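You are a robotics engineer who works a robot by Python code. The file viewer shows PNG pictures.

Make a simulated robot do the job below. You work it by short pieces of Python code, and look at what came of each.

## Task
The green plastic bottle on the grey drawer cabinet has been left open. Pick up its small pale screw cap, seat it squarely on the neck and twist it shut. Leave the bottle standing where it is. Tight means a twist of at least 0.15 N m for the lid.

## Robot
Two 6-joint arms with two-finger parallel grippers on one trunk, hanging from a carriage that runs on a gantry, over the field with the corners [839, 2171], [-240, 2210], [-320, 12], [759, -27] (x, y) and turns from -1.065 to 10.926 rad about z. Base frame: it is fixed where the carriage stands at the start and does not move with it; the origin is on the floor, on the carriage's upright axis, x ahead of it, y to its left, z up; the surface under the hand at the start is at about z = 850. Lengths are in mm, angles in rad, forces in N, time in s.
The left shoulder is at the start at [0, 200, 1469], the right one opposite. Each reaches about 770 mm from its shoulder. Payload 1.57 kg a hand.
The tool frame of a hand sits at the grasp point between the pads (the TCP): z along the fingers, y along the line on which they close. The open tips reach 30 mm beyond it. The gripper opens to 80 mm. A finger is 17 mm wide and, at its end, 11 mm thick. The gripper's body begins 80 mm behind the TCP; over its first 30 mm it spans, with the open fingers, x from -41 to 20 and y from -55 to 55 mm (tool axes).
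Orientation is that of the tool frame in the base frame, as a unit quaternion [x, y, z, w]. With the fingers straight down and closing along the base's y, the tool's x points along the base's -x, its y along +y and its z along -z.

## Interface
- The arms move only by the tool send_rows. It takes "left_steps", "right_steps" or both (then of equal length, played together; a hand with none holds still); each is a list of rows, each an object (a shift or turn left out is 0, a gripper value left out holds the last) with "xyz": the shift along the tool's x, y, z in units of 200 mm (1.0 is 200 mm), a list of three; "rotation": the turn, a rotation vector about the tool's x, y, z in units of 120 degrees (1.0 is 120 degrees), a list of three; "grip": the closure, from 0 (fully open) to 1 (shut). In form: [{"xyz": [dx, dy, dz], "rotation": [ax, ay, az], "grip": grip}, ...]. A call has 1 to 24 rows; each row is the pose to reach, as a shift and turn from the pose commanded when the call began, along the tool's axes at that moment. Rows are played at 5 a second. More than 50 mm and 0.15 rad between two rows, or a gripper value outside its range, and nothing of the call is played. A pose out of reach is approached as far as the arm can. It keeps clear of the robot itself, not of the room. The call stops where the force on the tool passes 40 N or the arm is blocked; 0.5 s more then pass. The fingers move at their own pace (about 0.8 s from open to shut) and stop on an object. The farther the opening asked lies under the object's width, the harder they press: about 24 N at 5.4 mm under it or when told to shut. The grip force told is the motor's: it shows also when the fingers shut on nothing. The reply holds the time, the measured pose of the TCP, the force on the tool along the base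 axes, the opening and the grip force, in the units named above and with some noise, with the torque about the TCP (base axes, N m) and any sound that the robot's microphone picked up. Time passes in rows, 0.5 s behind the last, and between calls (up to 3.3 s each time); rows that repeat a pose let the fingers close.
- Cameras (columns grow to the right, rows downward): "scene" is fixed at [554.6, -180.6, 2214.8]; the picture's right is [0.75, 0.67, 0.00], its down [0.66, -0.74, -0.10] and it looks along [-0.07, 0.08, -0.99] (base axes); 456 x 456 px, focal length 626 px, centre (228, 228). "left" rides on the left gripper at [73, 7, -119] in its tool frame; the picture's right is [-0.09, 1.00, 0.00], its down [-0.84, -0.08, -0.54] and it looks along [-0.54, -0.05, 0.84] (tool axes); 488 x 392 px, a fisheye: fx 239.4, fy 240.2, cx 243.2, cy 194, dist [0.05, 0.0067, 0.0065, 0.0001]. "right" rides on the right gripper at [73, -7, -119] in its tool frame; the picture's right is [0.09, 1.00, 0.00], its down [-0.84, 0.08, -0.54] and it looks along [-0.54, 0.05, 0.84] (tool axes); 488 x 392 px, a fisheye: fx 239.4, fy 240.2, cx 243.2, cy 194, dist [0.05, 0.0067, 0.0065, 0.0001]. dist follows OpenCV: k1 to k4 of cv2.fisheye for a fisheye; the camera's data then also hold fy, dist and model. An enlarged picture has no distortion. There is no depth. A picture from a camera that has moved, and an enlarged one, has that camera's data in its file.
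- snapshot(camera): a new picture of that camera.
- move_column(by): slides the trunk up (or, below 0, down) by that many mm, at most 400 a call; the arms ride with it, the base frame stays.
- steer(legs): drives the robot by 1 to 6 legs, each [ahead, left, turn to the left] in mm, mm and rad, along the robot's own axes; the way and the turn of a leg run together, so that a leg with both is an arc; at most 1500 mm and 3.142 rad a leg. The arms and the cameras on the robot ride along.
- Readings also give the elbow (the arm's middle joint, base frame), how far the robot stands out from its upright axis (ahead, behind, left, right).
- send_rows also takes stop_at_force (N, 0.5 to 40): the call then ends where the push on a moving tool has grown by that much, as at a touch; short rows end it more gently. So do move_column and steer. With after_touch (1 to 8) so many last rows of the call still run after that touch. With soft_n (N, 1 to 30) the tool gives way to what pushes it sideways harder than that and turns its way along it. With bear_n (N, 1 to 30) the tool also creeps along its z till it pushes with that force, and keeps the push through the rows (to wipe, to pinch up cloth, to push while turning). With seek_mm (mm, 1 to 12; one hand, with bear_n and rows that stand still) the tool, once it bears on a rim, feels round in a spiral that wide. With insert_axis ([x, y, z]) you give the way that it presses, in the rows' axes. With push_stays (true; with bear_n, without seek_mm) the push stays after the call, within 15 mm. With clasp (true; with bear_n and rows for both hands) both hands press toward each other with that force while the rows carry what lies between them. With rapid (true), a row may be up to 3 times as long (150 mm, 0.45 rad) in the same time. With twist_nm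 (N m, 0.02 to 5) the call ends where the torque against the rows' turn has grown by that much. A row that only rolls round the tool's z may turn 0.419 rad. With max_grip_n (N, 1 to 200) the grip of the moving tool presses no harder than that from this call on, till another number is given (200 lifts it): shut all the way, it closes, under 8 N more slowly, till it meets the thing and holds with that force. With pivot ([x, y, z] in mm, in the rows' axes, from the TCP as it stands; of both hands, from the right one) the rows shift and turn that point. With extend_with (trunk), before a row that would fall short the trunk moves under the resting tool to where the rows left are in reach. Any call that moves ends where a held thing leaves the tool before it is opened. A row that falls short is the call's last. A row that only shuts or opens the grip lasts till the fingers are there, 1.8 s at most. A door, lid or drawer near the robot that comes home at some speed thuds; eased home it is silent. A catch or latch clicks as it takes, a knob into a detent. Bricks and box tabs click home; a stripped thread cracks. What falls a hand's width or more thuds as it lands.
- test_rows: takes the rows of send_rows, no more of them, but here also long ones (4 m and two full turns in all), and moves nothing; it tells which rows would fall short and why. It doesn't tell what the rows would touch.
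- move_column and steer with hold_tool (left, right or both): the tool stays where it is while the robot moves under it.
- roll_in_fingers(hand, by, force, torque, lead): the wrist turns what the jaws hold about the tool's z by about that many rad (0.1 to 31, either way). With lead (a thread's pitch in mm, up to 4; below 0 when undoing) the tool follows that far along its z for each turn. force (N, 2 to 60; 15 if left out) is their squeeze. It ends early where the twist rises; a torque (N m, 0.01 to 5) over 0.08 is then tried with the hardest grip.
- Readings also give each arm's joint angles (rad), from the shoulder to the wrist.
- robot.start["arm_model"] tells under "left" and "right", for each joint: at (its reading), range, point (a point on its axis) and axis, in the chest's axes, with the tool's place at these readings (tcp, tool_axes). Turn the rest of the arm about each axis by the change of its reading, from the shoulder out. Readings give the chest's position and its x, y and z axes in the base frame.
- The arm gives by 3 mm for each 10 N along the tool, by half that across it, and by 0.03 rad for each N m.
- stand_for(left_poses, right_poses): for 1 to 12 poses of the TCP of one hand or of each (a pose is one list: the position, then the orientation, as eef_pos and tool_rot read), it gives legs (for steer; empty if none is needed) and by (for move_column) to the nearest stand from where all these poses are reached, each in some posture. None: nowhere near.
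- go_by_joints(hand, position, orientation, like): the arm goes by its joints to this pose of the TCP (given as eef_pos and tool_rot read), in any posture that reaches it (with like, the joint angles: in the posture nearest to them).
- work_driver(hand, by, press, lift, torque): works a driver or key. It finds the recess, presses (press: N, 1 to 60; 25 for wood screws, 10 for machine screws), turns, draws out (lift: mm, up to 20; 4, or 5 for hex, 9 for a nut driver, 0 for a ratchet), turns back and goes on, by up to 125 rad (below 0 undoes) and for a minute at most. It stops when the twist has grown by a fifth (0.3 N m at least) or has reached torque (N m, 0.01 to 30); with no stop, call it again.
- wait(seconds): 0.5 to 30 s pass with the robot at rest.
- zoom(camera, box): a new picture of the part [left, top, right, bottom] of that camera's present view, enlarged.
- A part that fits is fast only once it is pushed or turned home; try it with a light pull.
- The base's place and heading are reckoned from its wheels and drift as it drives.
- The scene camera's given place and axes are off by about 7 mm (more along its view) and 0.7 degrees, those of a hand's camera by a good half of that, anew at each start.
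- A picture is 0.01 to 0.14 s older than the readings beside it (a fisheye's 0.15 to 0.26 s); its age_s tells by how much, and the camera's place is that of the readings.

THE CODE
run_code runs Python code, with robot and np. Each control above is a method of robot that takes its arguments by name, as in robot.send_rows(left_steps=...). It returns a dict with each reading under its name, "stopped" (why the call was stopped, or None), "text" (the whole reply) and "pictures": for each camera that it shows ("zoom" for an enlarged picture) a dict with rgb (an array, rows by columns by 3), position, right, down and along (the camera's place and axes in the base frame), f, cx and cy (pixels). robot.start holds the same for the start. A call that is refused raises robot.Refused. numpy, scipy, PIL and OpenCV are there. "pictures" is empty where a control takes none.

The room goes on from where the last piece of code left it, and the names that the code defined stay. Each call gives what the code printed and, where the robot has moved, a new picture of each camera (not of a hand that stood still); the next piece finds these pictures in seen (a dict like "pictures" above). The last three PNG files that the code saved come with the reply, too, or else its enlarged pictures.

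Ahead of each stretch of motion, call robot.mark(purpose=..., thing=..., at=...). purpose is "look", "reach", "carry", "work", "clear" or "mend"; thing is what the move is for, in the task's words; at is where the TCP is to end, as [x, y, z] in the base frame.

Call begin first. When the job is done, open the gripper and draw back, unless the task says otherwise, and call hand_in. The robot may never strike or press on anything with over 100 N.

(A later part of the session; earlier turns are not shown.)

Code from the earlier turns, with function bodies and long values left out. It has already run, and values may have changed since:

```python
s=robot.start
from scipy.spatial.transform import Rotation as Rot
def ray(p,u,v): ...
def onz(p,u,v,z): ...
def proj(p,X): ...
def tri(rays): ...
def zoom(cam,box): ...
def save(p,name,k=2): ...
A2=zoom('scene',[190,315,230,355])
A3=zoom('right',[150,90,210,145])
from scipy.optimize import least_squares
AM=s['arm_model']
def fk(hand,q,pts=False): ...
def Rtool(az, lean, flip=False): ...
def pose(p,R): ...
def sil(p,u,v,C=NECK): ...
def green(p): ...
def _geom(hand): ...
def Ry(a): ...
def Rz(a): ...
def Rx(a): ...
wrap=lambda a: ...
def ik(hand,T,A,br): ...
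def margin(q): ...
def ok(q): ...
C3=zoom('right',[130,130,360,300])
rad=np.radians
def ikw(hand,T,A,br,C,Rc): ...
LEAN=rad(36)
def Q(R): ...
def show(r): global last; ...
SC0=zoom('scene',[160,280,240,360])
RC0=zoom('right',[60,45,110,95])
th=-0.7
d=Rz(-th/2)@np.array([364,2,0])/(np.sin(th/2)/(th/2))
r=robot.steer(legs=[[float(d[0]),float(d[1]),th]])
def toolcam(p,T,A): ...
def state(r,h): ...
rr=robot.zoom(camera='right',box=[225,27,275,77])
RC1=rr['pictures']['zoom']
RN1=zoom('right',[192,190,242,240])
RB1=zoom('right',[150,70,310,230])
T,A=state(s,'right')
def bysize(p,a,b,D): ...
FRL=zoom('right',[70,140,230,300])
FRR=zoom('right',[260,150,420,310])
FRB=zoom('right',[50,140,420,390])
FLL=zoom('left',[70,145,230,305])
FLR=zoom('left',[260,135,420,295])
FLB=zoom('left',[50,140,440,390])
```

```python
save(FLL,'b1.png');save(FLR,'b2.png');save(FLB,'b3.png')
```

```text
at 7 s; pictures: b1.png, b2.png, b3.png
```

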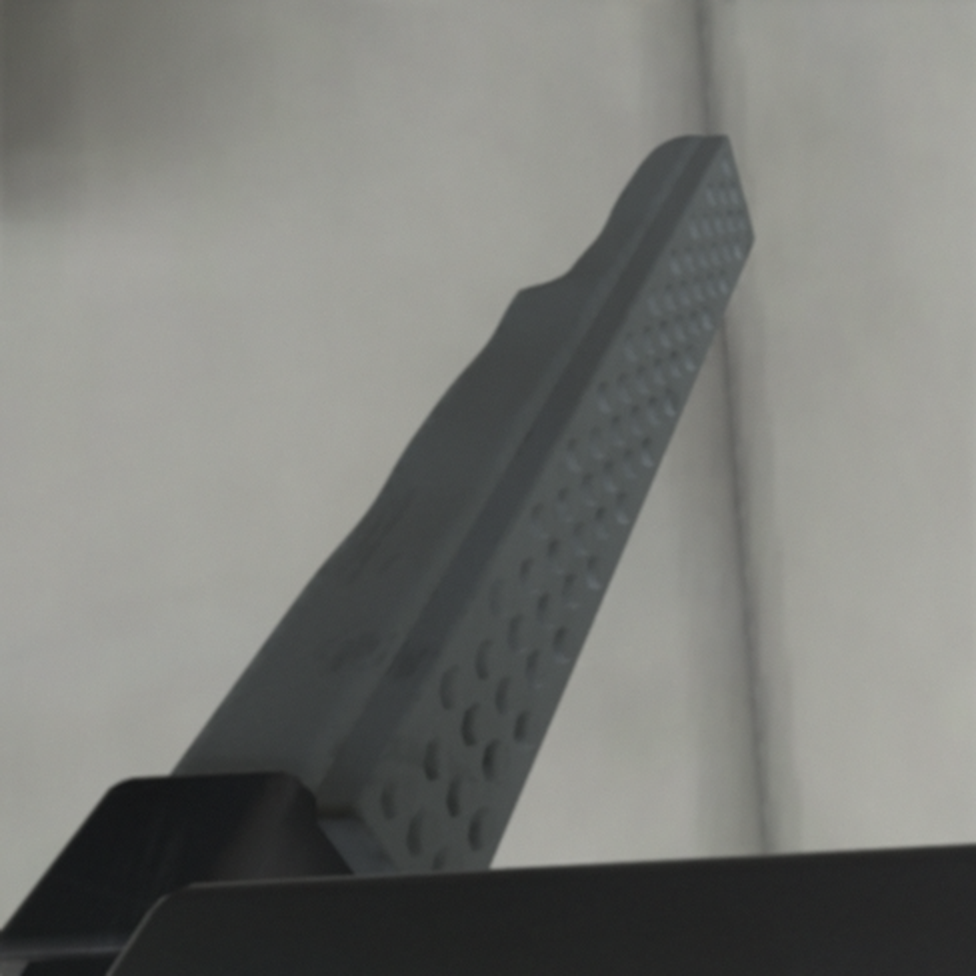

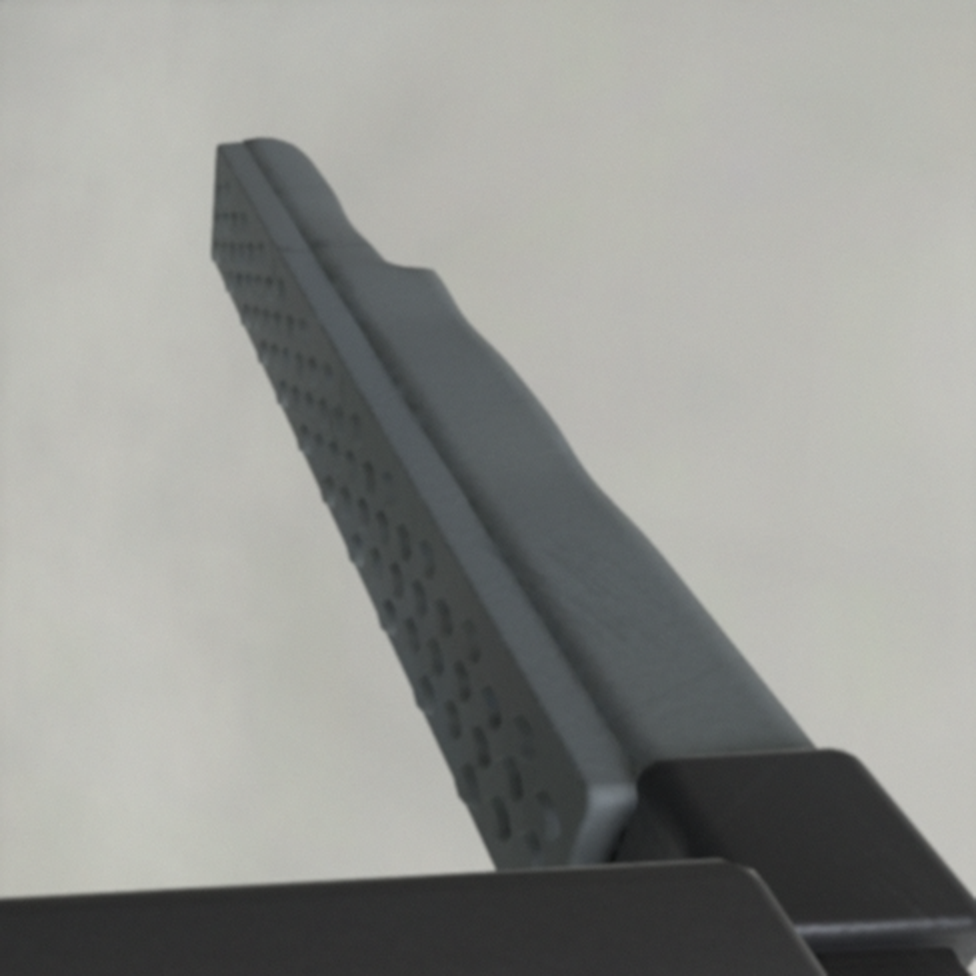

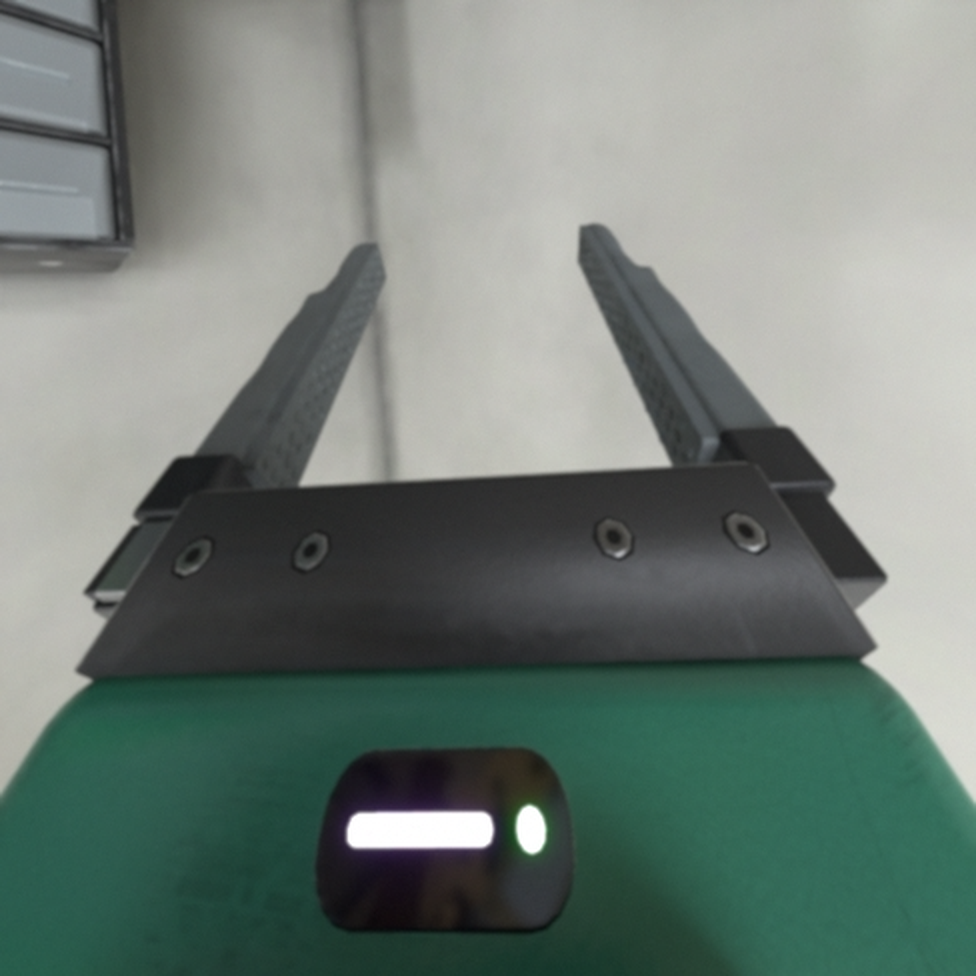

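```python
def camR(p): 
    M=np.stack([p['right'],p['down'],p['along']],1);U,_,V=np.linalg.svd(M);return U@V
NOM={}
for h,pp in (('right',[(C3,s),(RC1,last)]),('left',[(s['pictures']['left'],s),(FLL,last)])):
    Rs=[camR(toolcam(p,*state(r_,h))) for p,r_ in pp];print(h,[toolcam(p,*state(r_,h))['position'] for p,r_ in pp],[R_[:,2] for R_ in Rs])
    NOM[h]=(np.array([73,-7 if h=='right' else 7,-119.]),Rot.from_matrix(Rs).mean().as_matrix())
def withpose(p,t,R):
    q=dict(p);q['position']=t;q['right'],q['down'],q['along']=R.T;return q
def corr(p,e):  # e: shift and turn in the camera's own axes
    R=camR(p);return withpose(p,np.array(p['position'])+R@e[:3],R@Rot.from_rotvec(e[3:]).as_matrix())
def intool(p,h,e): return corr(withpose(p,*NOM[h]),e)
GOBS={'right':[(FRL,'tp',-1,(736,140)),(FRL,'tm',-1,(743,243)),(FRL,'rp',-1,(385,792)),(FRR,'tp',1,(204,141)),(FRR,'tm',1,(177,236)),(FRR,'rp',1,(505,800)),
  (FRB,'s1',-1,(251,540)),(FRB,'s2',-1,(377,546)),(FRB,'s2',1,(666,562)),(FRB,'s1',1,(779,568)),(FRB,'c',-1,(135,651)),(FRB,'c',1,(878,679)),(FRL,'line',-1,(465,864)),(FRR,'line',1,(398,855))],
 'left':[(FLL,'tp',-1,(727,135)),(FLL,'tm',-1,(755,240)),(FLL,'rp',-1,(357,815)),(FLR,'tp',1,(218,145)),(FLR,'tm',1,(211,254)),(FLR,'rp',1,(588,792)),
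  (FLB,'s1',-1,(192,556)),(FLB,'s2',-1,(311,551)),(FLB,'s2',1,(614,538)),(FLB,'s1',1,(746,532)),(FLB,'c',-1,(77,671)),(FLB,'c',1,(877,650)),(FLL,'line',-1,(490,868)),(FLR,'line',1,(498,870))]}
def gres(h,e,g):
    P={'tp':(g[2],g[0],g[1]),'tm':(-g[2],g[0],g[1]),'rp':(g[2],g[0],g[3]),'s1':(g[4],g[5],g[7]),'s2':(g[4],g[6],g[7]),'c':(g[8],g[9],g[10])};out=[]
    for p,k,sg,uv in GOBS[h]:
        c=intool(p,h,e);uv=np.array(uv)/2
        if k=='line':
            a,b=proj(c,[[-g[2],sg*g[0],30],[-g[2],sg*g[0],-50]]);d=(b-a)/np.linalg.norm(b-a);out.append(d[0]*(uv-a)[1]-d[1]*(uv-a)[0])
        else: out+=list(proj(c,np.array(P[k])*[1,sg,1])[0]-uv)
    return out
g0=np.array([40,30,8.5,-60,15,36,20,-87,15,42,-100.])
def gprior(g): return [(g[0]-40.5)/1,(g[1]-30)/.7,(g[2]-8.5)/.4]
eprior=lambda e:list(e[:3]/2.5)+list(e[3:]/0.005)
def res(x): return gres('right',x[:6],x[12:])+gres('left',x[6:12],x[12:])+gprior(x[12:])+eprior(x[:6])+eprior(x[6:12])
so=least_squares(res,np.r_[np.zeros(12),g0]);print(so.x,'\n',np.round(so.fun,1))
E={'right':so.x[:6],'left':so.x[6:12]};GG=so.x[12:]
c=corr(RN1,E['right']);print('ring',bysize(c,(326/2,436/2),(687/2,471/2),30.1),'neck',bysize(c,(339/2,636/2),(634/2,664/2),24.2))
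c=corr(A3,E['right']);print('ring start',bysize(c,(229/2,356/2),(753/2,455/2),30.1))
c=corr(RC1,E['right']);print('cap top',onz(c,475/2,577/2,866),bysize(c,(296/2,566/2),(655/2,586/2),30.2),'near bottom',onz(c,486/2,278/2,850))
```

```text
right [array([  73.7  ,   -7.319, -118.946]), array([  72.734,   -5.799, -119.958])] [array([-0.539,  0.045,  0.841]), array([-0.54 ,  0.048,  0.84 ])]
left [array([  73.577,    6.8  , -120.552]), array([  73.353,    6.938, -117.665])] [array([-0.541, -0.05 ,  0.839]), array([-0.54, -0.05,  0.84])]
[   1.113   -5.173   -1.961   -0.008    0.005   -0.009    0.816   -0.028
    3.848    0.005   -0.002    0.003   42.026   29.655    8.38   -72.534
   19.932   34.653   18.98   -92.916   19.345   40.811 -103.564] 
 [ 0.9  0.3 -0.2  1.   0.4  0.  -0.3 -0.3  0.3  0.3 -0.3 -0.9 -0.4  0.3
 -0.3  0.6 -0.   0.1  0.2  0.1 -0.6 -0.2 -0.  -0.1 -0.2  0.5  0.2  0.5
 -0.  -0.1  0.1 -1.2 -1.1 -0.7 -0.2 -0.4  1.2  1.7  0.4  0.2 -0.2 -0.
 -0.5 -0.6 -0.2 -0.6 -0.1  1.  -0.7 -0.6 -0.  -0.1  1.5 -0.5 -0.3  0.4
 -2.1 -0.8 -1.7  1.  -1.8  0.3 -0.   1.5  0.9 -0.4  0.7]
ring [ 582.674 -256.286 1053.404] neck [ 583.61  -256.238 1069.921]
ring start [ 583.159 -258.09  1051.375]
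cap top [ 486.736 -245.252  866.   ] [ 487.49  -245.093  864.843] near bottom [ 473.324 -248.204  850.   ]
at 7 s; pictures: none, as the robot has not moved
```

```python
from scipy.spatial.transform import Slerp
def chest(r): return np.array(r['chest position']),np.array(r['chest axes']).T
def fkw(r,h):
    C,Rc=chest(r);T,A=fk(h,r[h+'_joint angles']);U,_,V=np.linalg.svd(Rc@A);return C+Rc@T,U@V
CMD={}
for h in AM:
    a,b=state(last,h),fkw(last,h);print(h,a[0],b[0],Rot.from_matrix(a[1]@b[1].T).as_rotvec())
    CMD[h]=((a[0]+b[0])/2,Rot.from_matrix([a[1],b[1]]).mean().as_matrix())
def rows(h,path):
    T0,A0_=CMD[h];out=[]
    for w in path:
        row={'xyz':[float(v) for v in A0_.T@(w[0]-T0)/200],'rotation':[float(v) for v in Rot.from_matrix(A0_.T@w[1]).as_rotvec()/rad(120)]}
        if len(w)>2 and w[2] is not None: row['grip']=float(w[2])
        out.append(row)
    return out
def ease(n,k=.3):
    t=(np.arange(200)+.5)/200;v=np.minimum(1,np.minimum(t,1-t)/k);c=np.r_[0,np.cumsum(v)]/v.sum()
    return np.interp(np.arange(1,n+1)/n,np.linspace(0,1,201),np.clip(c,0,1))
def bez(P,t):
    P=[np.array(p,float) for p in P]
    while len(P)>1:P=[a+(b-a)*t for a,b in zip(P,P[1:])]
    return P[0]
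def curve(h,pts,A,n,grip=None,start=None):
    T0,A0_=start or CMD[h];sl=Slerp([0,1],Rot.from_matrix([A0_,A]))
    return [(bez([T0]+list(pts),t),sl(t).as_matrix(),grip) for t in ease(n)]
def check(h,path,br,step=1):
    for w in path[::step]+path[-1:]:print(h,np.round(w[0],1),ikw(h,w[0],w[1],br,*chest(last)))
def test(**P): print(robot.test_rows(**{h+'_steps':rows(h,p) for h,p in P.items()})['text'])
LOG=[]
def play(left=None,right=None,**kw):
    P={h:p for h,p in(('left',left),('right',right)) if p}
    r=robot.send_rows(**{h+'_steps':rows(h,p) for h,p in P.items()},**kw);show(r)
    for h,p in P.items():
        CMD[h]=(p[-1][0],p[-1][1]) if not r['stopped'] else state(r,h)
        print(h,'meas-cmd',state(r,h)[0]-p[-1][0],'fk-cmd',fkw(r,h)[0]-p[-1][0],'rot',Rot.from_matrix(state(r,h)[1]@p[-1][1].T).as_rotvec())
    LOG.append((r,dict(CMD)));return r
gw=lambda w:1-w/80
CAP=np.array([487,-245.2,865]);NECK=np.array([583.3,-256.3,1070.5])
AP=Rtool(rad(8),LEAN);AH=Rtool(rad(-93),rad(60))
Tp=CAP-20*AP[:,2]+[-10,-1.4,38]
Th=np.array([NECK[0],NECK[1],955])-12*AH[:,2]
pr=curve('right',[Tp],AP,14,gw(50))
pl=curve('left',[Th-210*AH[:,2]+[20,0,0],Th-70*AH[:,2]],AH,14,0)
check('right',pr,1,3);check('left',pl,-1);print(ikw('left',Th,AH,-1,*chest(last)))
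test(left=pl,right=pr)
```

```text
left [ 872.7 -185.3 1198.4] [ 872.549 -184.801 1196.233] [-0.001 -0.002  0.002]
right [ 419.8 -256.  1086.3] [ 419.46  -255.437 1086.276] [0.003 0.001 0.001]
right [ 420.2 -255.6 1084.3] [ 0.357 -0.412  0.     2.165 -2.56   1.504  1.985]
right [ 428.5 -254.3 1053.8] [ 0.304 -0.398  0.     2.028 -2.563  1.376  1.957]
right [ 442.5 -252.  1002.7] [ 0.222 -0.345  0.     1.775 -2.545  1.167  1.905]
right [ 456.5 -249.7  951.7] [ 0.148 -0.257  0.     1.477 -2.49   0.959  1.825]
right [ 464.8 -248.3  921.2] [ 0.106 -0.183  0.     1.264 -2.426  0.83   1.746]
right [ 465.4 -248.2  919.2] [ 0.104 -0.177  0.     1.248 -2.42   0.821  1.74 ]
left [ 866.4 -182.1 1194.1] [-0.001  0.2    0.     1.76   0.01  -0.958 -0.011]
left [ 848.  -173.9 1184.7] [ 0.001  0.131  0.     1.812  0.046 -0.94  -0.05 ]
left [ 818.7 -161.5 1169.3] [ 0.003  0.025  0.     1.876  0.11  -0.899 -0.121]
left [ 780.6 -147.2 1148.6] [ 0.004 -0.104  0.     1.925  0.208 -0.829 -0.235]
left [ 739.6 -134.8 1125. ] [ 0.003 -0.227  0.     1.935  0.345 -0.741 -0.4  ]
left [ 703.2 -127.2 1102.5] [-0.005 -0.312  0.     1.904  0.503 -0.665 -0.595]
left [ 671.6 -124.8 1081.3] [-0.021 -0.36   0.     1.844  0.672 -0.613 -0.806]
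left [ 644.9 -127.3 1061.4] [-0.049 -0.374  0.     1.762  0.835 -0.584 -1.012]
left [ 623.  -134.9 1042.8] [-0.085 -0.356  0.     1.662  0.98  -0.574 -1.198]
left [ 606.1 -147.5 1025.5] [-0.125 -0.309  0.     1.545  1.104 -0.579 -1.362]
left [ 595.6 -161.8 1012. ] [-0.157 -0.247  0.     1.43   1.194 -0.594 -1.487]
left [ 590.1 -174.2 1002.9] [-0.178 -0.191  0.     1.335  1.253 -0.61  -1.574]
left [ 587.7 -182.5  997.7] [-0.19  -0.151  0.     1.271  1.288 -0.621 -1.627]
left [ 587.  -185.4  996. ] [-0.193 -0.137  0.     1.249  1.299 -0.625 -1.645]
left [ 587.  -185.4  996. ] [-0.193 -0.137  0.     1.249  1.299 -0.625 -1.645]
[-0.36   0.165  0.     0.683  1.824 -0.479 -2.147]
every row is in reach
at 7 s; pictures: scene
```

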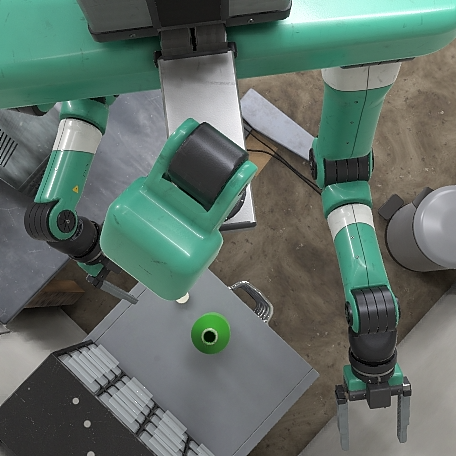

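```python
robot.mark(purpose='reach',thing='small pale screw cap (right hand) and green plastic bottle (left hand)',at=list(map(float,Tp)))
r=play(left=pl,right=pr)
def zoomat(cam,X,half,ref=None):
    p=ref or last['pictures'].get(cam) or robot.snapshot(camera=cam)['pictures'][cam]
    if cam in E:p=corr(p,E[cam])
    u,v=proj(p,X)[0];H_,W_=p['rgb'].shape[:2]
    u=int(np.clip(u,half,W_-half));v=int(np.clip(v,half,H_-half))
    return zoom(cam,[u-half,v-half,u+half,v+half])
RC2=zoomat('right',CAP-[0,0,7],36);LB2=zoom('left',[130,40,360,290]);LN2=zoomat('left',NECK-[0,0,10],40)
save(RC2,'a1.png');save(LB2,'a2.png');save(LN2,'a3.png')
```

```text
time: 10.8
left_eef_pos: [587.0, -186.3, 996.2]
left_tool_rot: [0.629, 0.594, -0.363, 0.346]
left_ft_force: [-0.4, -1.0, 0.0]
left_wrist_torque: [0.03, 0.01, 0.0]
left_gripper_width: 79.9
left_grasp_force: 0.0
left_joint angles: [-0.194, -0.134, 0.0, 1.241, 1.311, -0.625, -1.662]
left_elbow: [476.3, 163.6, 1243.3]
right_eef_pos: [465.4, -248.5, 921.2]
right_tool_rot: [-0.065, 0.95, 0.022, 0.305]
right_ft_force: [1.6, -0.2, -0.5]
right_wrist_torque: [-0.01, 0.01, 0.01]
right_gripper_width: 50.3
right_grasp_force: 0.1
right_joint angles: [0.099, -0.18, 0.0, 1.257, -2.431, 0.82, 1.754]
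right_elbow: [208.6, -127.6, 1242.8]
left joints allow a turn about the tool's z of: [1.222, -4.538]
right joints allow a turn about the tool's z of: [1.222, -4.712]
trunk travel left (down, up): [-628.0, 8.0]
robot x, y, heading: [351.3, 7.7, -0.72]
stands out: [364.0, 94.0, 274.0, 275.0]
chest position: [351.3, 8.1, 1547.2]
chest axes: [[0.7508, -0.6606, 0.0], [0.6606, 0.7508, 0.0], [0.0, 0.0, 1.0]]
left meas-cmd [-0.017 -0.917  0.2  ] fk-cmd [ 0.059 -0.602 -0.409] rot [-0.004 -0.004 -0.003]
right meas-cmd [ 0.041 -0.264  2.02 ] fk-cmd [ 0.264 -0.196  0.628] rot [ 0.001  0.007 -0.002]
at 11 s; pictures: scene, right, left, a1.png, a2.png, a3.png
```

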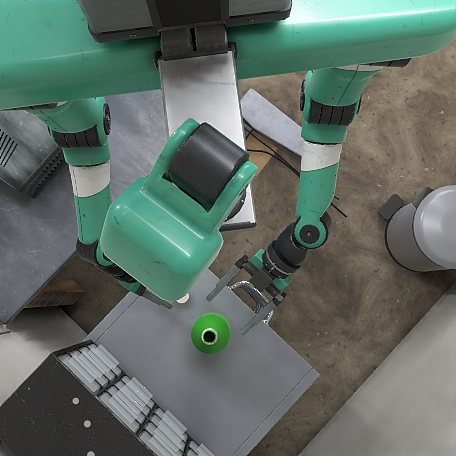

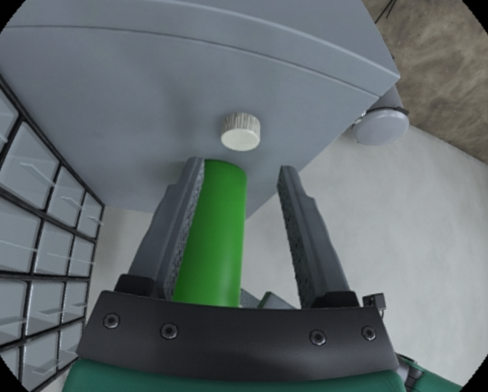

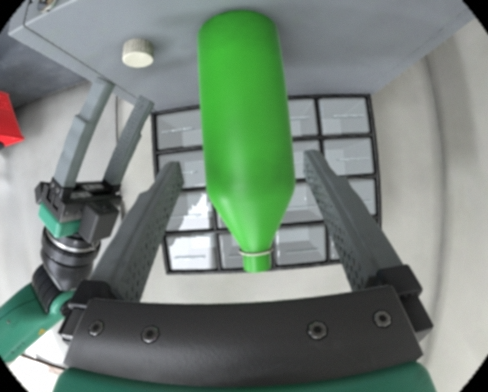

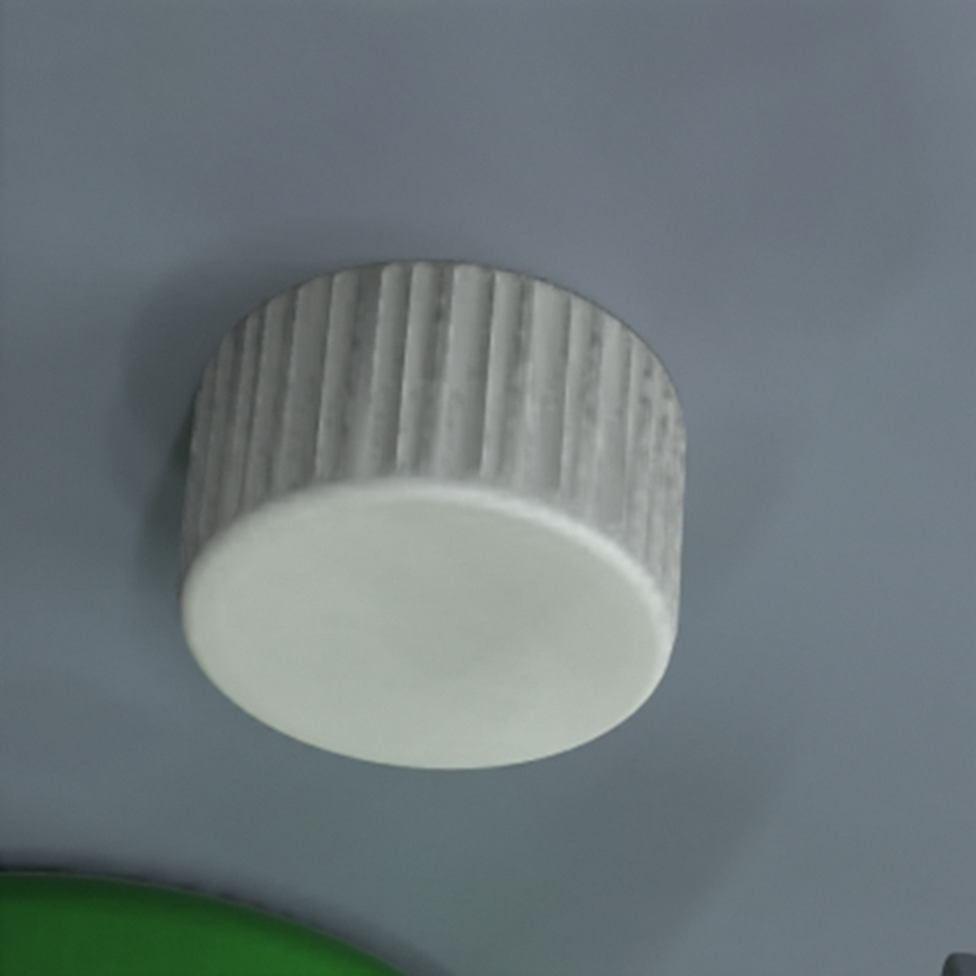

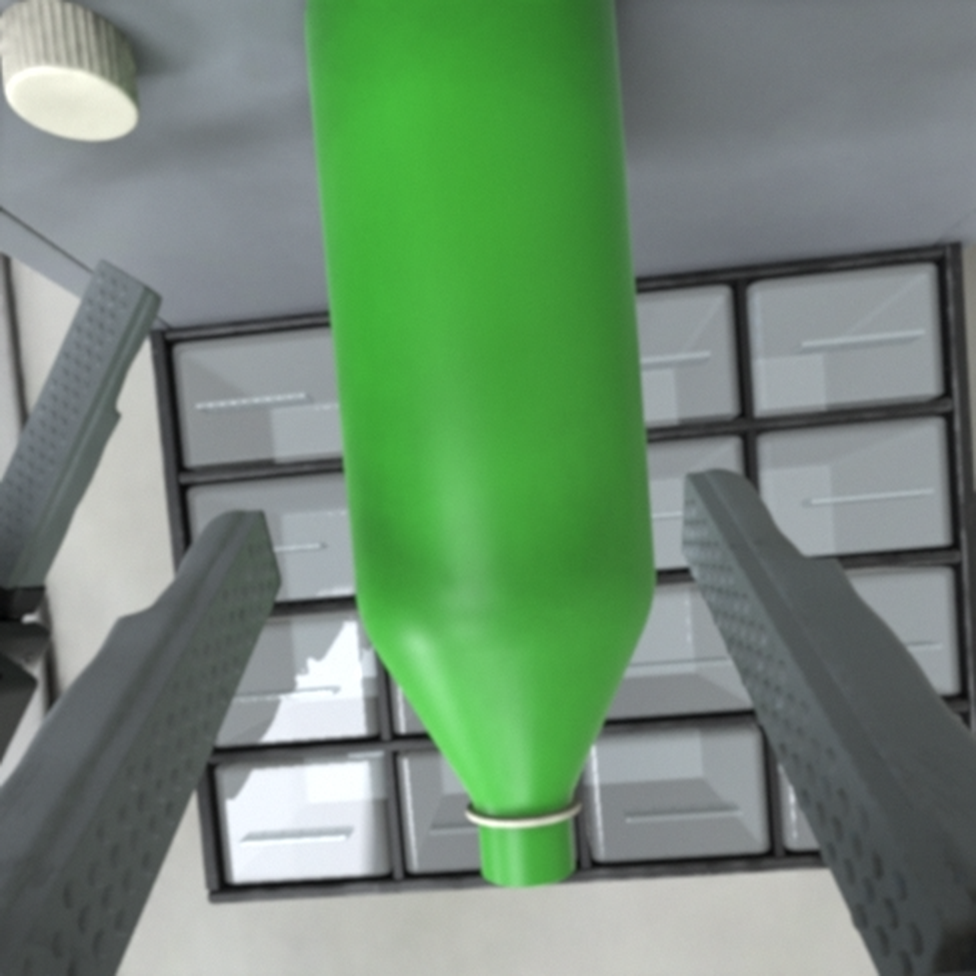

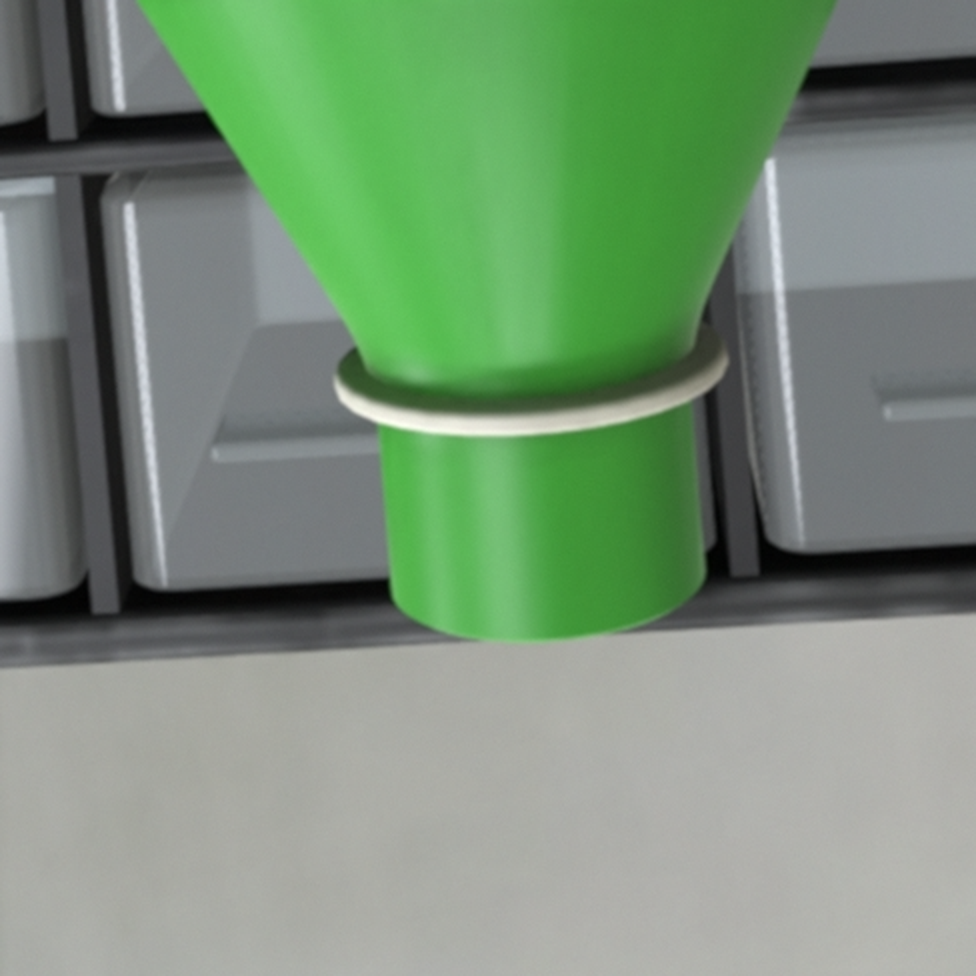

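```python
ST1=last
def cam_at(p,h,T,A,e=None):
    c=intool(p,h,E[h] if e is None else e);return withpose(p,T+A@c['position'],A@camR(c))
for nm,f in (('given',lambda p,h:corr(p,E[h])),('fk',lambda p,h:cam_at(p,h,*fkw(last,h)))):
    c=f(RC2,'right');print(nm,'cap top',bysize(c,(181/2,600/2),(678/2,640/2),30.2),tri([ray(c,429/2,621/2),ray(corr(RC1,E['right']),475/2,577/2)]),'bottom',tri([ray(c,445/2,260/2),ray(corr(RC1,E['right']),486/2,278/2)]))
    print(' with left',tri([ray(c,429/2,621/2),ray(f(LB2,'left'),71/2,103/2)]))
    c=f(LN2,'left');print(' ring',bysize(c,(334/2,385/2),(729/2,358/2),30.1),tri([ray(c,531.5/2,371/2),ray(corr(RN1,E['right']),506.5/2,453.5/2)]))
    c=f(LB2,'left');g=green(LB2)
    for v in range(20,300,50):
        u=np.where(g[v])[0];print('  ',v,np.round(sil(c,u[0],v+.5,NECK),1),np.round(sil(c,u[-1]+1,v+.5,NECK),1))
FR2=zoom('right',[170,100,320,250]);save(FR2,'a1.png')
LC2=zoom('left',[70,25,180,135]);save(LC2,'a2.png')
print(2*proj(intool(FR2,'right',E['right']),[[x,y*(GG[0]-40+50.3/2),GG[1]] for y in(-1,1) for x in (GG[2],-GG[2])]))
T,A=fkw(last,'right');print(2*proj(cam_at(LC2,'left',*fkw(last,'left')),[T+A@[x,y*(GG[0]-40+50.3/2),GG[1]] for y in(-1,1) for x in (GG[2],-GG[2])]))
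```

```text
given cap top [ 488.859 -247.892  865.153] (array([ 486.597, -246.802,  866.571]), [np.float64(1.5102894063827694), np.float64(1.5102894063828065)]) bottom (array([ 472.102, -249.903,  852.309]), [np.float64(1.4956176252757434), np.float64(1.4956176252757918)])
 with left (array([ 489.74 , -247.058,  863.73 ]), [np.float64(1.0040406637921047), np.float64(1.0040406637920551)])
 ring [ 587.749 -253.378 1052.374] (array([ 587.496, -255.907, 1052.561]), [np.float64(0.5091880515307363), np.float64(0.5091880515307736)])
   20 [-32.9 856.5] [ 42.1 865.8]
   70 [-33.3 880.7] [ 42.7 889.5]
   120 [-33.7 905. ] [ 42.3 913.2]
   170 [-33.5 929.6] [ 42.8 937.5]
   220 [-33.4 954.6] [ 42.9 961.9]
   270 [-33.8 979.8] [ 42.5 986.5]
fk cap top [ 489.363 -247.782  864.261] (array([ 487.294, -246.67 ,  865.579]), [np.float64(1.487878379024767), np.float64(1.4878783790248176)]) bottom (array([ 472.624, -249.81 ,  851.448]), [np.float64(1.4822465785647636), np.float64(1.482246578564729)])
 with left (array([ 489.824, -246.71 ,  862.742]), [np.float64(1.427737592308661), np.float64(1.4277375923086653)])
 ring [ 587.665 -253.155 1050.861] (array([ 587.539, -256.069, 1051.856]), [np.float64(0.18073809596600734), np.float64(0.18073809596615747)])
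   20 [-33.3 854.9] [ 41.9 864. ]
   70 [-33.6 879.1] [ 42.5 887.8]
   120 [-34.  903.5] [ 42.1 911.6]
   170 [-33.8 928.1] [ 42.7 935.9]
   220 [-33.7 953.1] [ 42.7 960.3]
   270 [-34.  978.3] [ 42.4 985. ]
[[229.9   397.211]
 [228.624 527.881]
 [712.868 442.89 ]
 [686.009 568.981]]
[[723.56  717.382]
 [797.095 760.879]
 [444.959 568.068]
 [536.118 622.244]]
at 11 s; pictures: a1.png, a2.png
```

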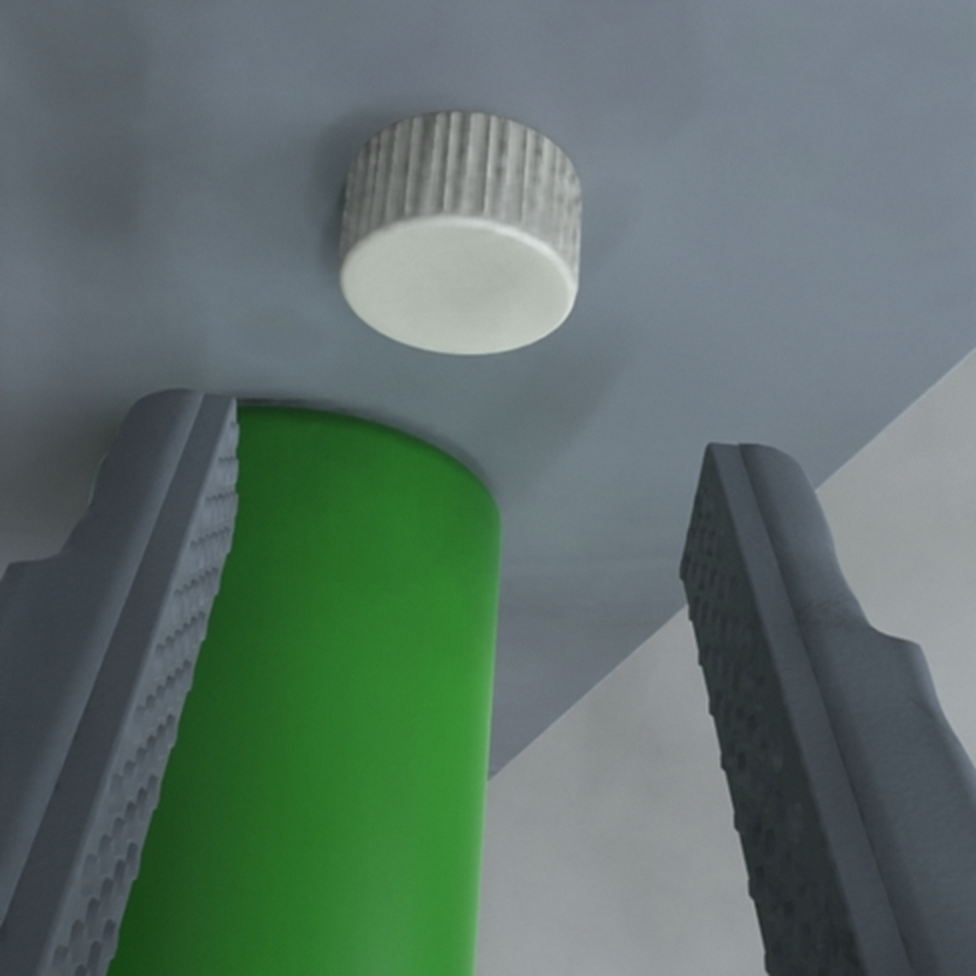

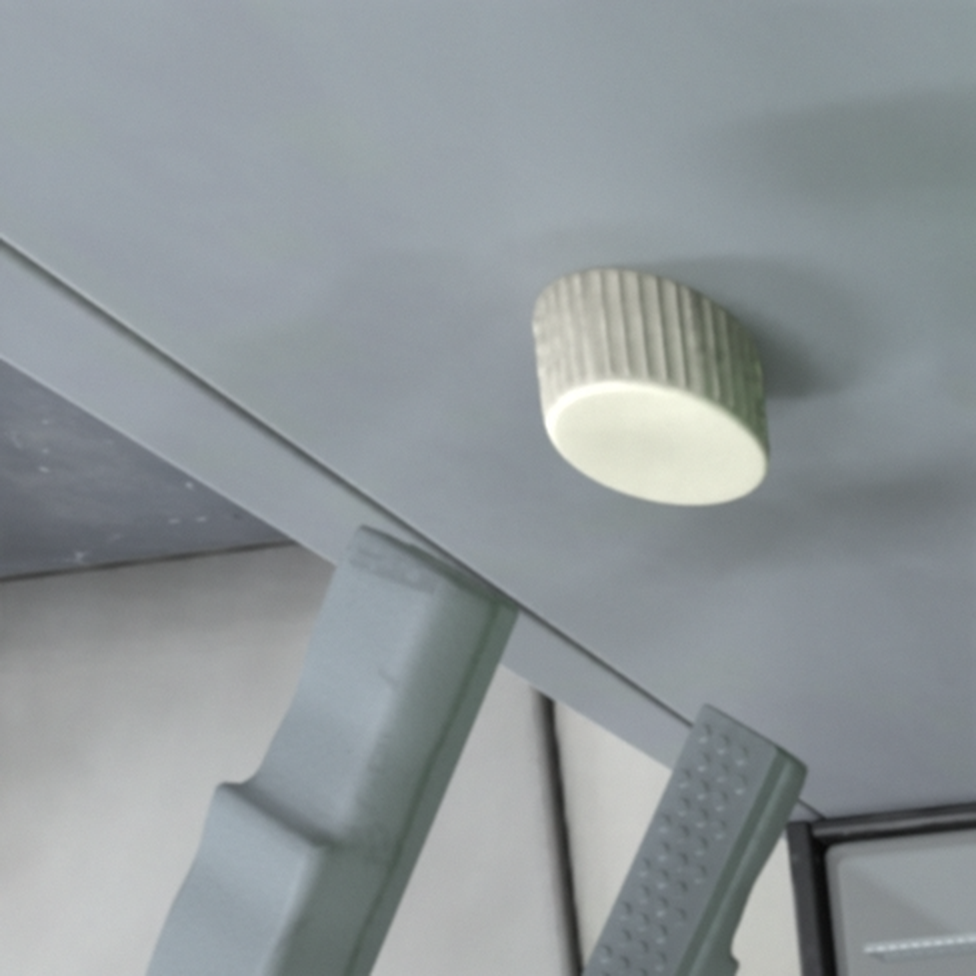

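```python
TH=np.linspace(0,2*np.pi,181)
def circ(C,r,R=None):
    P=np.stack([r*np.cos(TH),r*np.sin(TH),0*TH],1);return np.array(C)+(P if R is None else P@R.T)
def cdist(c,C,r,pts,R=None):
    u=proj(c,circ(C,r,R));m=(u[1:]+u[:-1])/2;d=u[1:]-u[:-1];d/=np.linalg.norm(d,axis=1)[:,None];out=[]
    for p in np.array(pts)/2:
        i=np.argmin(((m-p)**2).sum(1));out.append(d[i,0]*(p-m[i])[1]-d[i,1]*(p-m[i])[0])
    return out
TR1=(np.array([419.6,-255.7,1086.3]),camR(RC1)@NOM['right'][1].T)
def avgpose(r,h):
    a,b=state(r,h),fkw(r,h);return (a[0]+b[0])/2,Rot.from_matrix([a[1],b[1]]).mean().as_matrix()
TR2=avgpose(ST1,'right');TL2=avgpose(ST1,'left')
def pert(P,d): return P[0]+d[:3],Rot.from_rotvec(d[3:]).as_matrix()@P[1]
pprior=lambda d,a=.7,b=.002:list(d[:3]/a)+list(d[3:]/b)
gL=green(LB2);LSIL=[(np.where(gL[v])[0][0],np.where(gL[v])[0][-1]+1,v+.5) for v in range(70,280,40)]
def res2(x):
    er,el,g=x[:6],x[6:12],x[12:23];cap=x[23:26];rc,hc=x[26:28];nk=x[28:31];rn,rr_,hn,rb=x[31:35]
    P1,P2,PL=pert(TR1,x[35:41]),pert(TR2,x[41:47]),pert(TL2,x[47:53]);Z=np.array([0,0,1.])
    o=gres('right',er,g)+gres('left',el,g)+gprior(g)+eprior(er)+eprior(el)+pprior(x[35:41])+pprior(x[41:47])+pprior(x[47:53])
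    tips=np.array([[a,y*(g[0]-40+50.2/2),g[1]] for y in(-1,1) for a in (g[2],-g[2])])
    o+=list((proj(intool(FR2,'right',er),tips[[0,2,3]])-np.array([(235,399),(709,444),(680,570)])/2).ravel())
    c=cam_at(LC2,'left',*PL,el)
    o+=list((proj(c,P2[0]+tips[[0,1,3]]@P2[1].T)-np.array([(707,704),(781,748),(520,609)])/2).ravel())
    o+=cdist(c,cap,rc-.4,[(697,505),(640,497),(580,470),(745,494),(768,465),(545,420)])+cdist(c,cap-hc*Z,rc,[(605,267),(560,279),(660,276),(720,305),(534,315),(762,365)])
    c=cam_at(RC2,'right',*P2,er)
    o+=cdist(c,cap,rc-.4,[(450,769),(300,741),(600,733),(181,600),(678,640)])+cdist(c,cap-hc*Z,rc,[(430,260),(300,284),(580,294),(230,335),(660,360)])
    c=cam_at(RC1,'right',*P1,er)
    o+=cdist(c,cap,rc-.4,[(480,748),(296,566),(655,586),(360,704),(600,700)])+cdist(c,cap-hc*Z,rc,[(480,278),(390,303),(580,311),(330,365),(640,380)])
    c=cam_at(RN1,'right',*P1,er)
    o+=cdist(c,nk,rn,[(339,636),(634,662),(520,688),(450,615)])+cdist(c,nk-hn*Z,rr_,[(326,436),(687,471)])+list(proj(c,nk-hn*Z)[0]-np.array([506.5,453.5])/2)
    c=cam_at(LN2,'left',*PL,el)
    o+=cdist(c,nk,rn,[(390,590),(707,568),(530,640),(440,629),(640,622)])+cdist(c,nk-hn*Z,rr_,[(334,385),(729,358)])+list(proj(c,nk-hn*Z)[0]-np.array([531.5,368])/2)
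    c=cam_at(LB2,'left',*PL,el)
    for a,b,v in LSIL:o+=[(sil(c,a,v,nk)[0]+rb)*2,(sil(c,b,v,nk)[0]-rb)*2]
    o+=[(rc-15.1)/.15,(rr_-15.05)/.15]
    return o
x0=np.r_[so.x,488,-247,865,15.1,15,586,-256,1070,12.1,15.05,17,37.7,np.zeros(18)]
s2=least_squares(res2,x0,x_scale='jac');x=s2.x;sd=np.sqrt(np.diag(np.linalg.inv(s2.jac.T@s2.jac)))
for n,a,b in(('er',0,6),('el',6,12),('g',12,23),('cap',23,28),('neck',28,35),('P1',35,41),('P2',41,47),('PL',47,53)):print(n,x[a:b],'+-',sd[a:b])
print(np.round(s2.fun,1))
```

```text
er [ 1.12  -5.106  1.63  -0.007  0.005 -0.009] +- [0.231 0.383 0.801 0.002 0.002 0.002]
el [ 0.731 -0.151  7.319  0.006 -0.001  0.003] +- [0.214 0.372 0.779 0.002 0.002 0.001]
g [  41.002   29.329    8.179  -70.545   19.537   33.731   18.474  -90.495
   18.9     39.764 -100.847] +- [0.17  0.551 0.071 0.68  0.875 0.571 0.33  0.823 0.883 0.661 0.783]
cap [ 490.53  -246.818  864.91    15.209   14.862] +- [0.5   0.485 0.694 0.069 0.159]
neck [ 587.055 -257.668 1067.742   12.133   15.092   16.618   37.766] +- [0.55  0.608 0.687 0.089 0.082 0.147 0.208]
P1 [ 0.511 -0.714  0.278 -0.001 -0.    -0.001] +- [0.547 0.512 0.542 0.002 0.002 0.002]
P2 [-0.24   0.571 -0.577  0.001  0.001  0.   ] +- [0.479 0.484 0.534 0.002 0.002 0.002]
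PL [-0.271  0.143  0.3    0.     0.001 -0.   ] +- [0.547 0.553 0.464 0.002 0.001 0.002]
[ 1.2  0.6  0.   1.2  0.3 -0.  -0.5 -0.   0.1  0.5 -0.2 -0.8 -0.3  0.3
 -0.3  0.6 -0.   0.1  0.2  0.1 -0.6 -0.3 -0.  -0.1 -0.2  0.5  0.5  0.4
  0.2 -0.2  0.1 -1.4 -1.2 -0.5 -0.3 -0.2  1.3  1.8  0.4  0.2 -0.2 -0.
 -0.4 -0.5 -0.2 -0.6 -0.1  1.  -0.7 -0.6 -0.1 -0.1  0.5 -1.  -0.8  0.4
 -2.   0.7 -1.4  1.  -1.8  0.3 -0.1  2.9  1.1 -0.3  0.6  0.7 -1.   0.4
 -0.4 -0.2 -0.3 -0.3  0.8 -0.8  0.3  0.3  0.1 -0.4  0.2  0.4  0.2  0.5
 -0.1 -0.5 -0.3 -0.1 -0.4  1.1 -0.3  0.2  0.3 -0.2 -0.1  0.5  0.   0.7
  0.3 -0.  -0.  -0.3  0.8  1.  -0.7  0.4 -0.2 -1.2  0.3  0.8  1.2 -1.7
  0.6  1.5  1.   0.2  0.9 -1.4 -1.3 -0.1  0.7  1.9 -1.  -0.2  0.6  0.4
 -0.9 -0.6 -1.5 -0.4 -0.3  1.4  0.1 -0.2 -0.   0.2  1.5 -0.6 -0.3  0.1
  0.5  0.6 -0.2 -0.3 -0.5 -1.2  0.5 -0.  -0.2 -0.   0.2 -0.   0.5 -0.
 -1.2 -0.   0.1 -0.   0.7  0.3]
at 11 s; pictures: none, as the robot has not moved
```

```python
E={'right':x[:6].copy(),'left':x[6:12].copy()};GG=x[12:23].copy()
CAP=np.array([490.7,-247.2,865.3]);NECK=np.array([587.2,-257.7,1067.8])
Tg=CAP-20*AP[:,2]
Th=np.array([NECK[0],NECK[1],955])-12*AH[:,2]
pr=curve('right',[Tg+[0,0,14],Tg],AP,9)
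pl=curve('left',[Th-55*AH[:,2],Th-40*AH[:,2],Th],AH,9)
robot.mark(purpose='reach',thing='small pale screw cap (right hand) and green plastic bottle (left hand)',at=list(map(float,Tg)))
r=play(left=pl,right=pr)
RC3=zoomat('right',CAP-[0,0,5],65);LB3=zoom('left',[130,60,360,290]);LC3=zoomat('left',CAP-[0,0,3],55)
save(RC3,'a1.png');save(LB3,'a2.png');save(LC3,'a3.png')
```

```text
time: 13.1
left_eef_pos: [588.6, -248.1, 960.2]
left_tool_rot: [0.629, 0.594, -0.363, 0.346]
left_ft_force: [-0.3, -0.2, 0.1]
left_wrist_torque: [-0.02, 0.01, 0.01]
left_gripper_width: 79.9
left_grasp_force: 0.1
left_joint angles: [-0.344, 0.187, 0.0, 0.646, 1.843, -0.497, -2.183]
left_elbow: [528.1, 80.1, 1254.3]
right_eef_pos: [480.0, -249.3, 881.6]
right_tool_rot: [-0.065, 0.95, 0.021, 0.305]
right_ft_force: [-0.2, 0.3, -0.6]
right_wrist_torque: [0.01, 0.01, 0.01]
right_gripper_width: 50.3
right_grasp_force: 0.1
right_joint angles: [0.045, -0.028, 0.0, 0.881, -2.255, 0.634, 1.562]
right_elbow: [236.8, -157.8, 1245.1]
left joints allow a turn about the tool's z of: [0.873, -5.061]
right joints allow a turn about the tool's z of: [1.396, -4.538]
trunk travel left (down, up): [-628.0, 8.0]
robot x, y, heading: [351.3, 7.7, -0.72]
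stands out: [406.0, 94.0, 280.0, 267.0]
chest position: [351.3, 8.0, 1547.2]
chest axes: [[0.7508, -0.6606, 0.0001], [0.6606, 0.7508, 0.0], [0.0, 0.0001, 1.0]]
left meas-cmd [ 0.856 -0.778 -0.8  ] fk-cmd [ 1.722 -0.459  0.249] rot [-0.004 -0.004 -0.003]
right meas-cmd [ 0.941 -0.464  0.12 ] fk-cmd [ 0.207  0.165 -0.438] rot [-0.001  0.007 -0.003]
at 13 s; pictures: scene, right, left, a1.png, a2.png, a3.png
```

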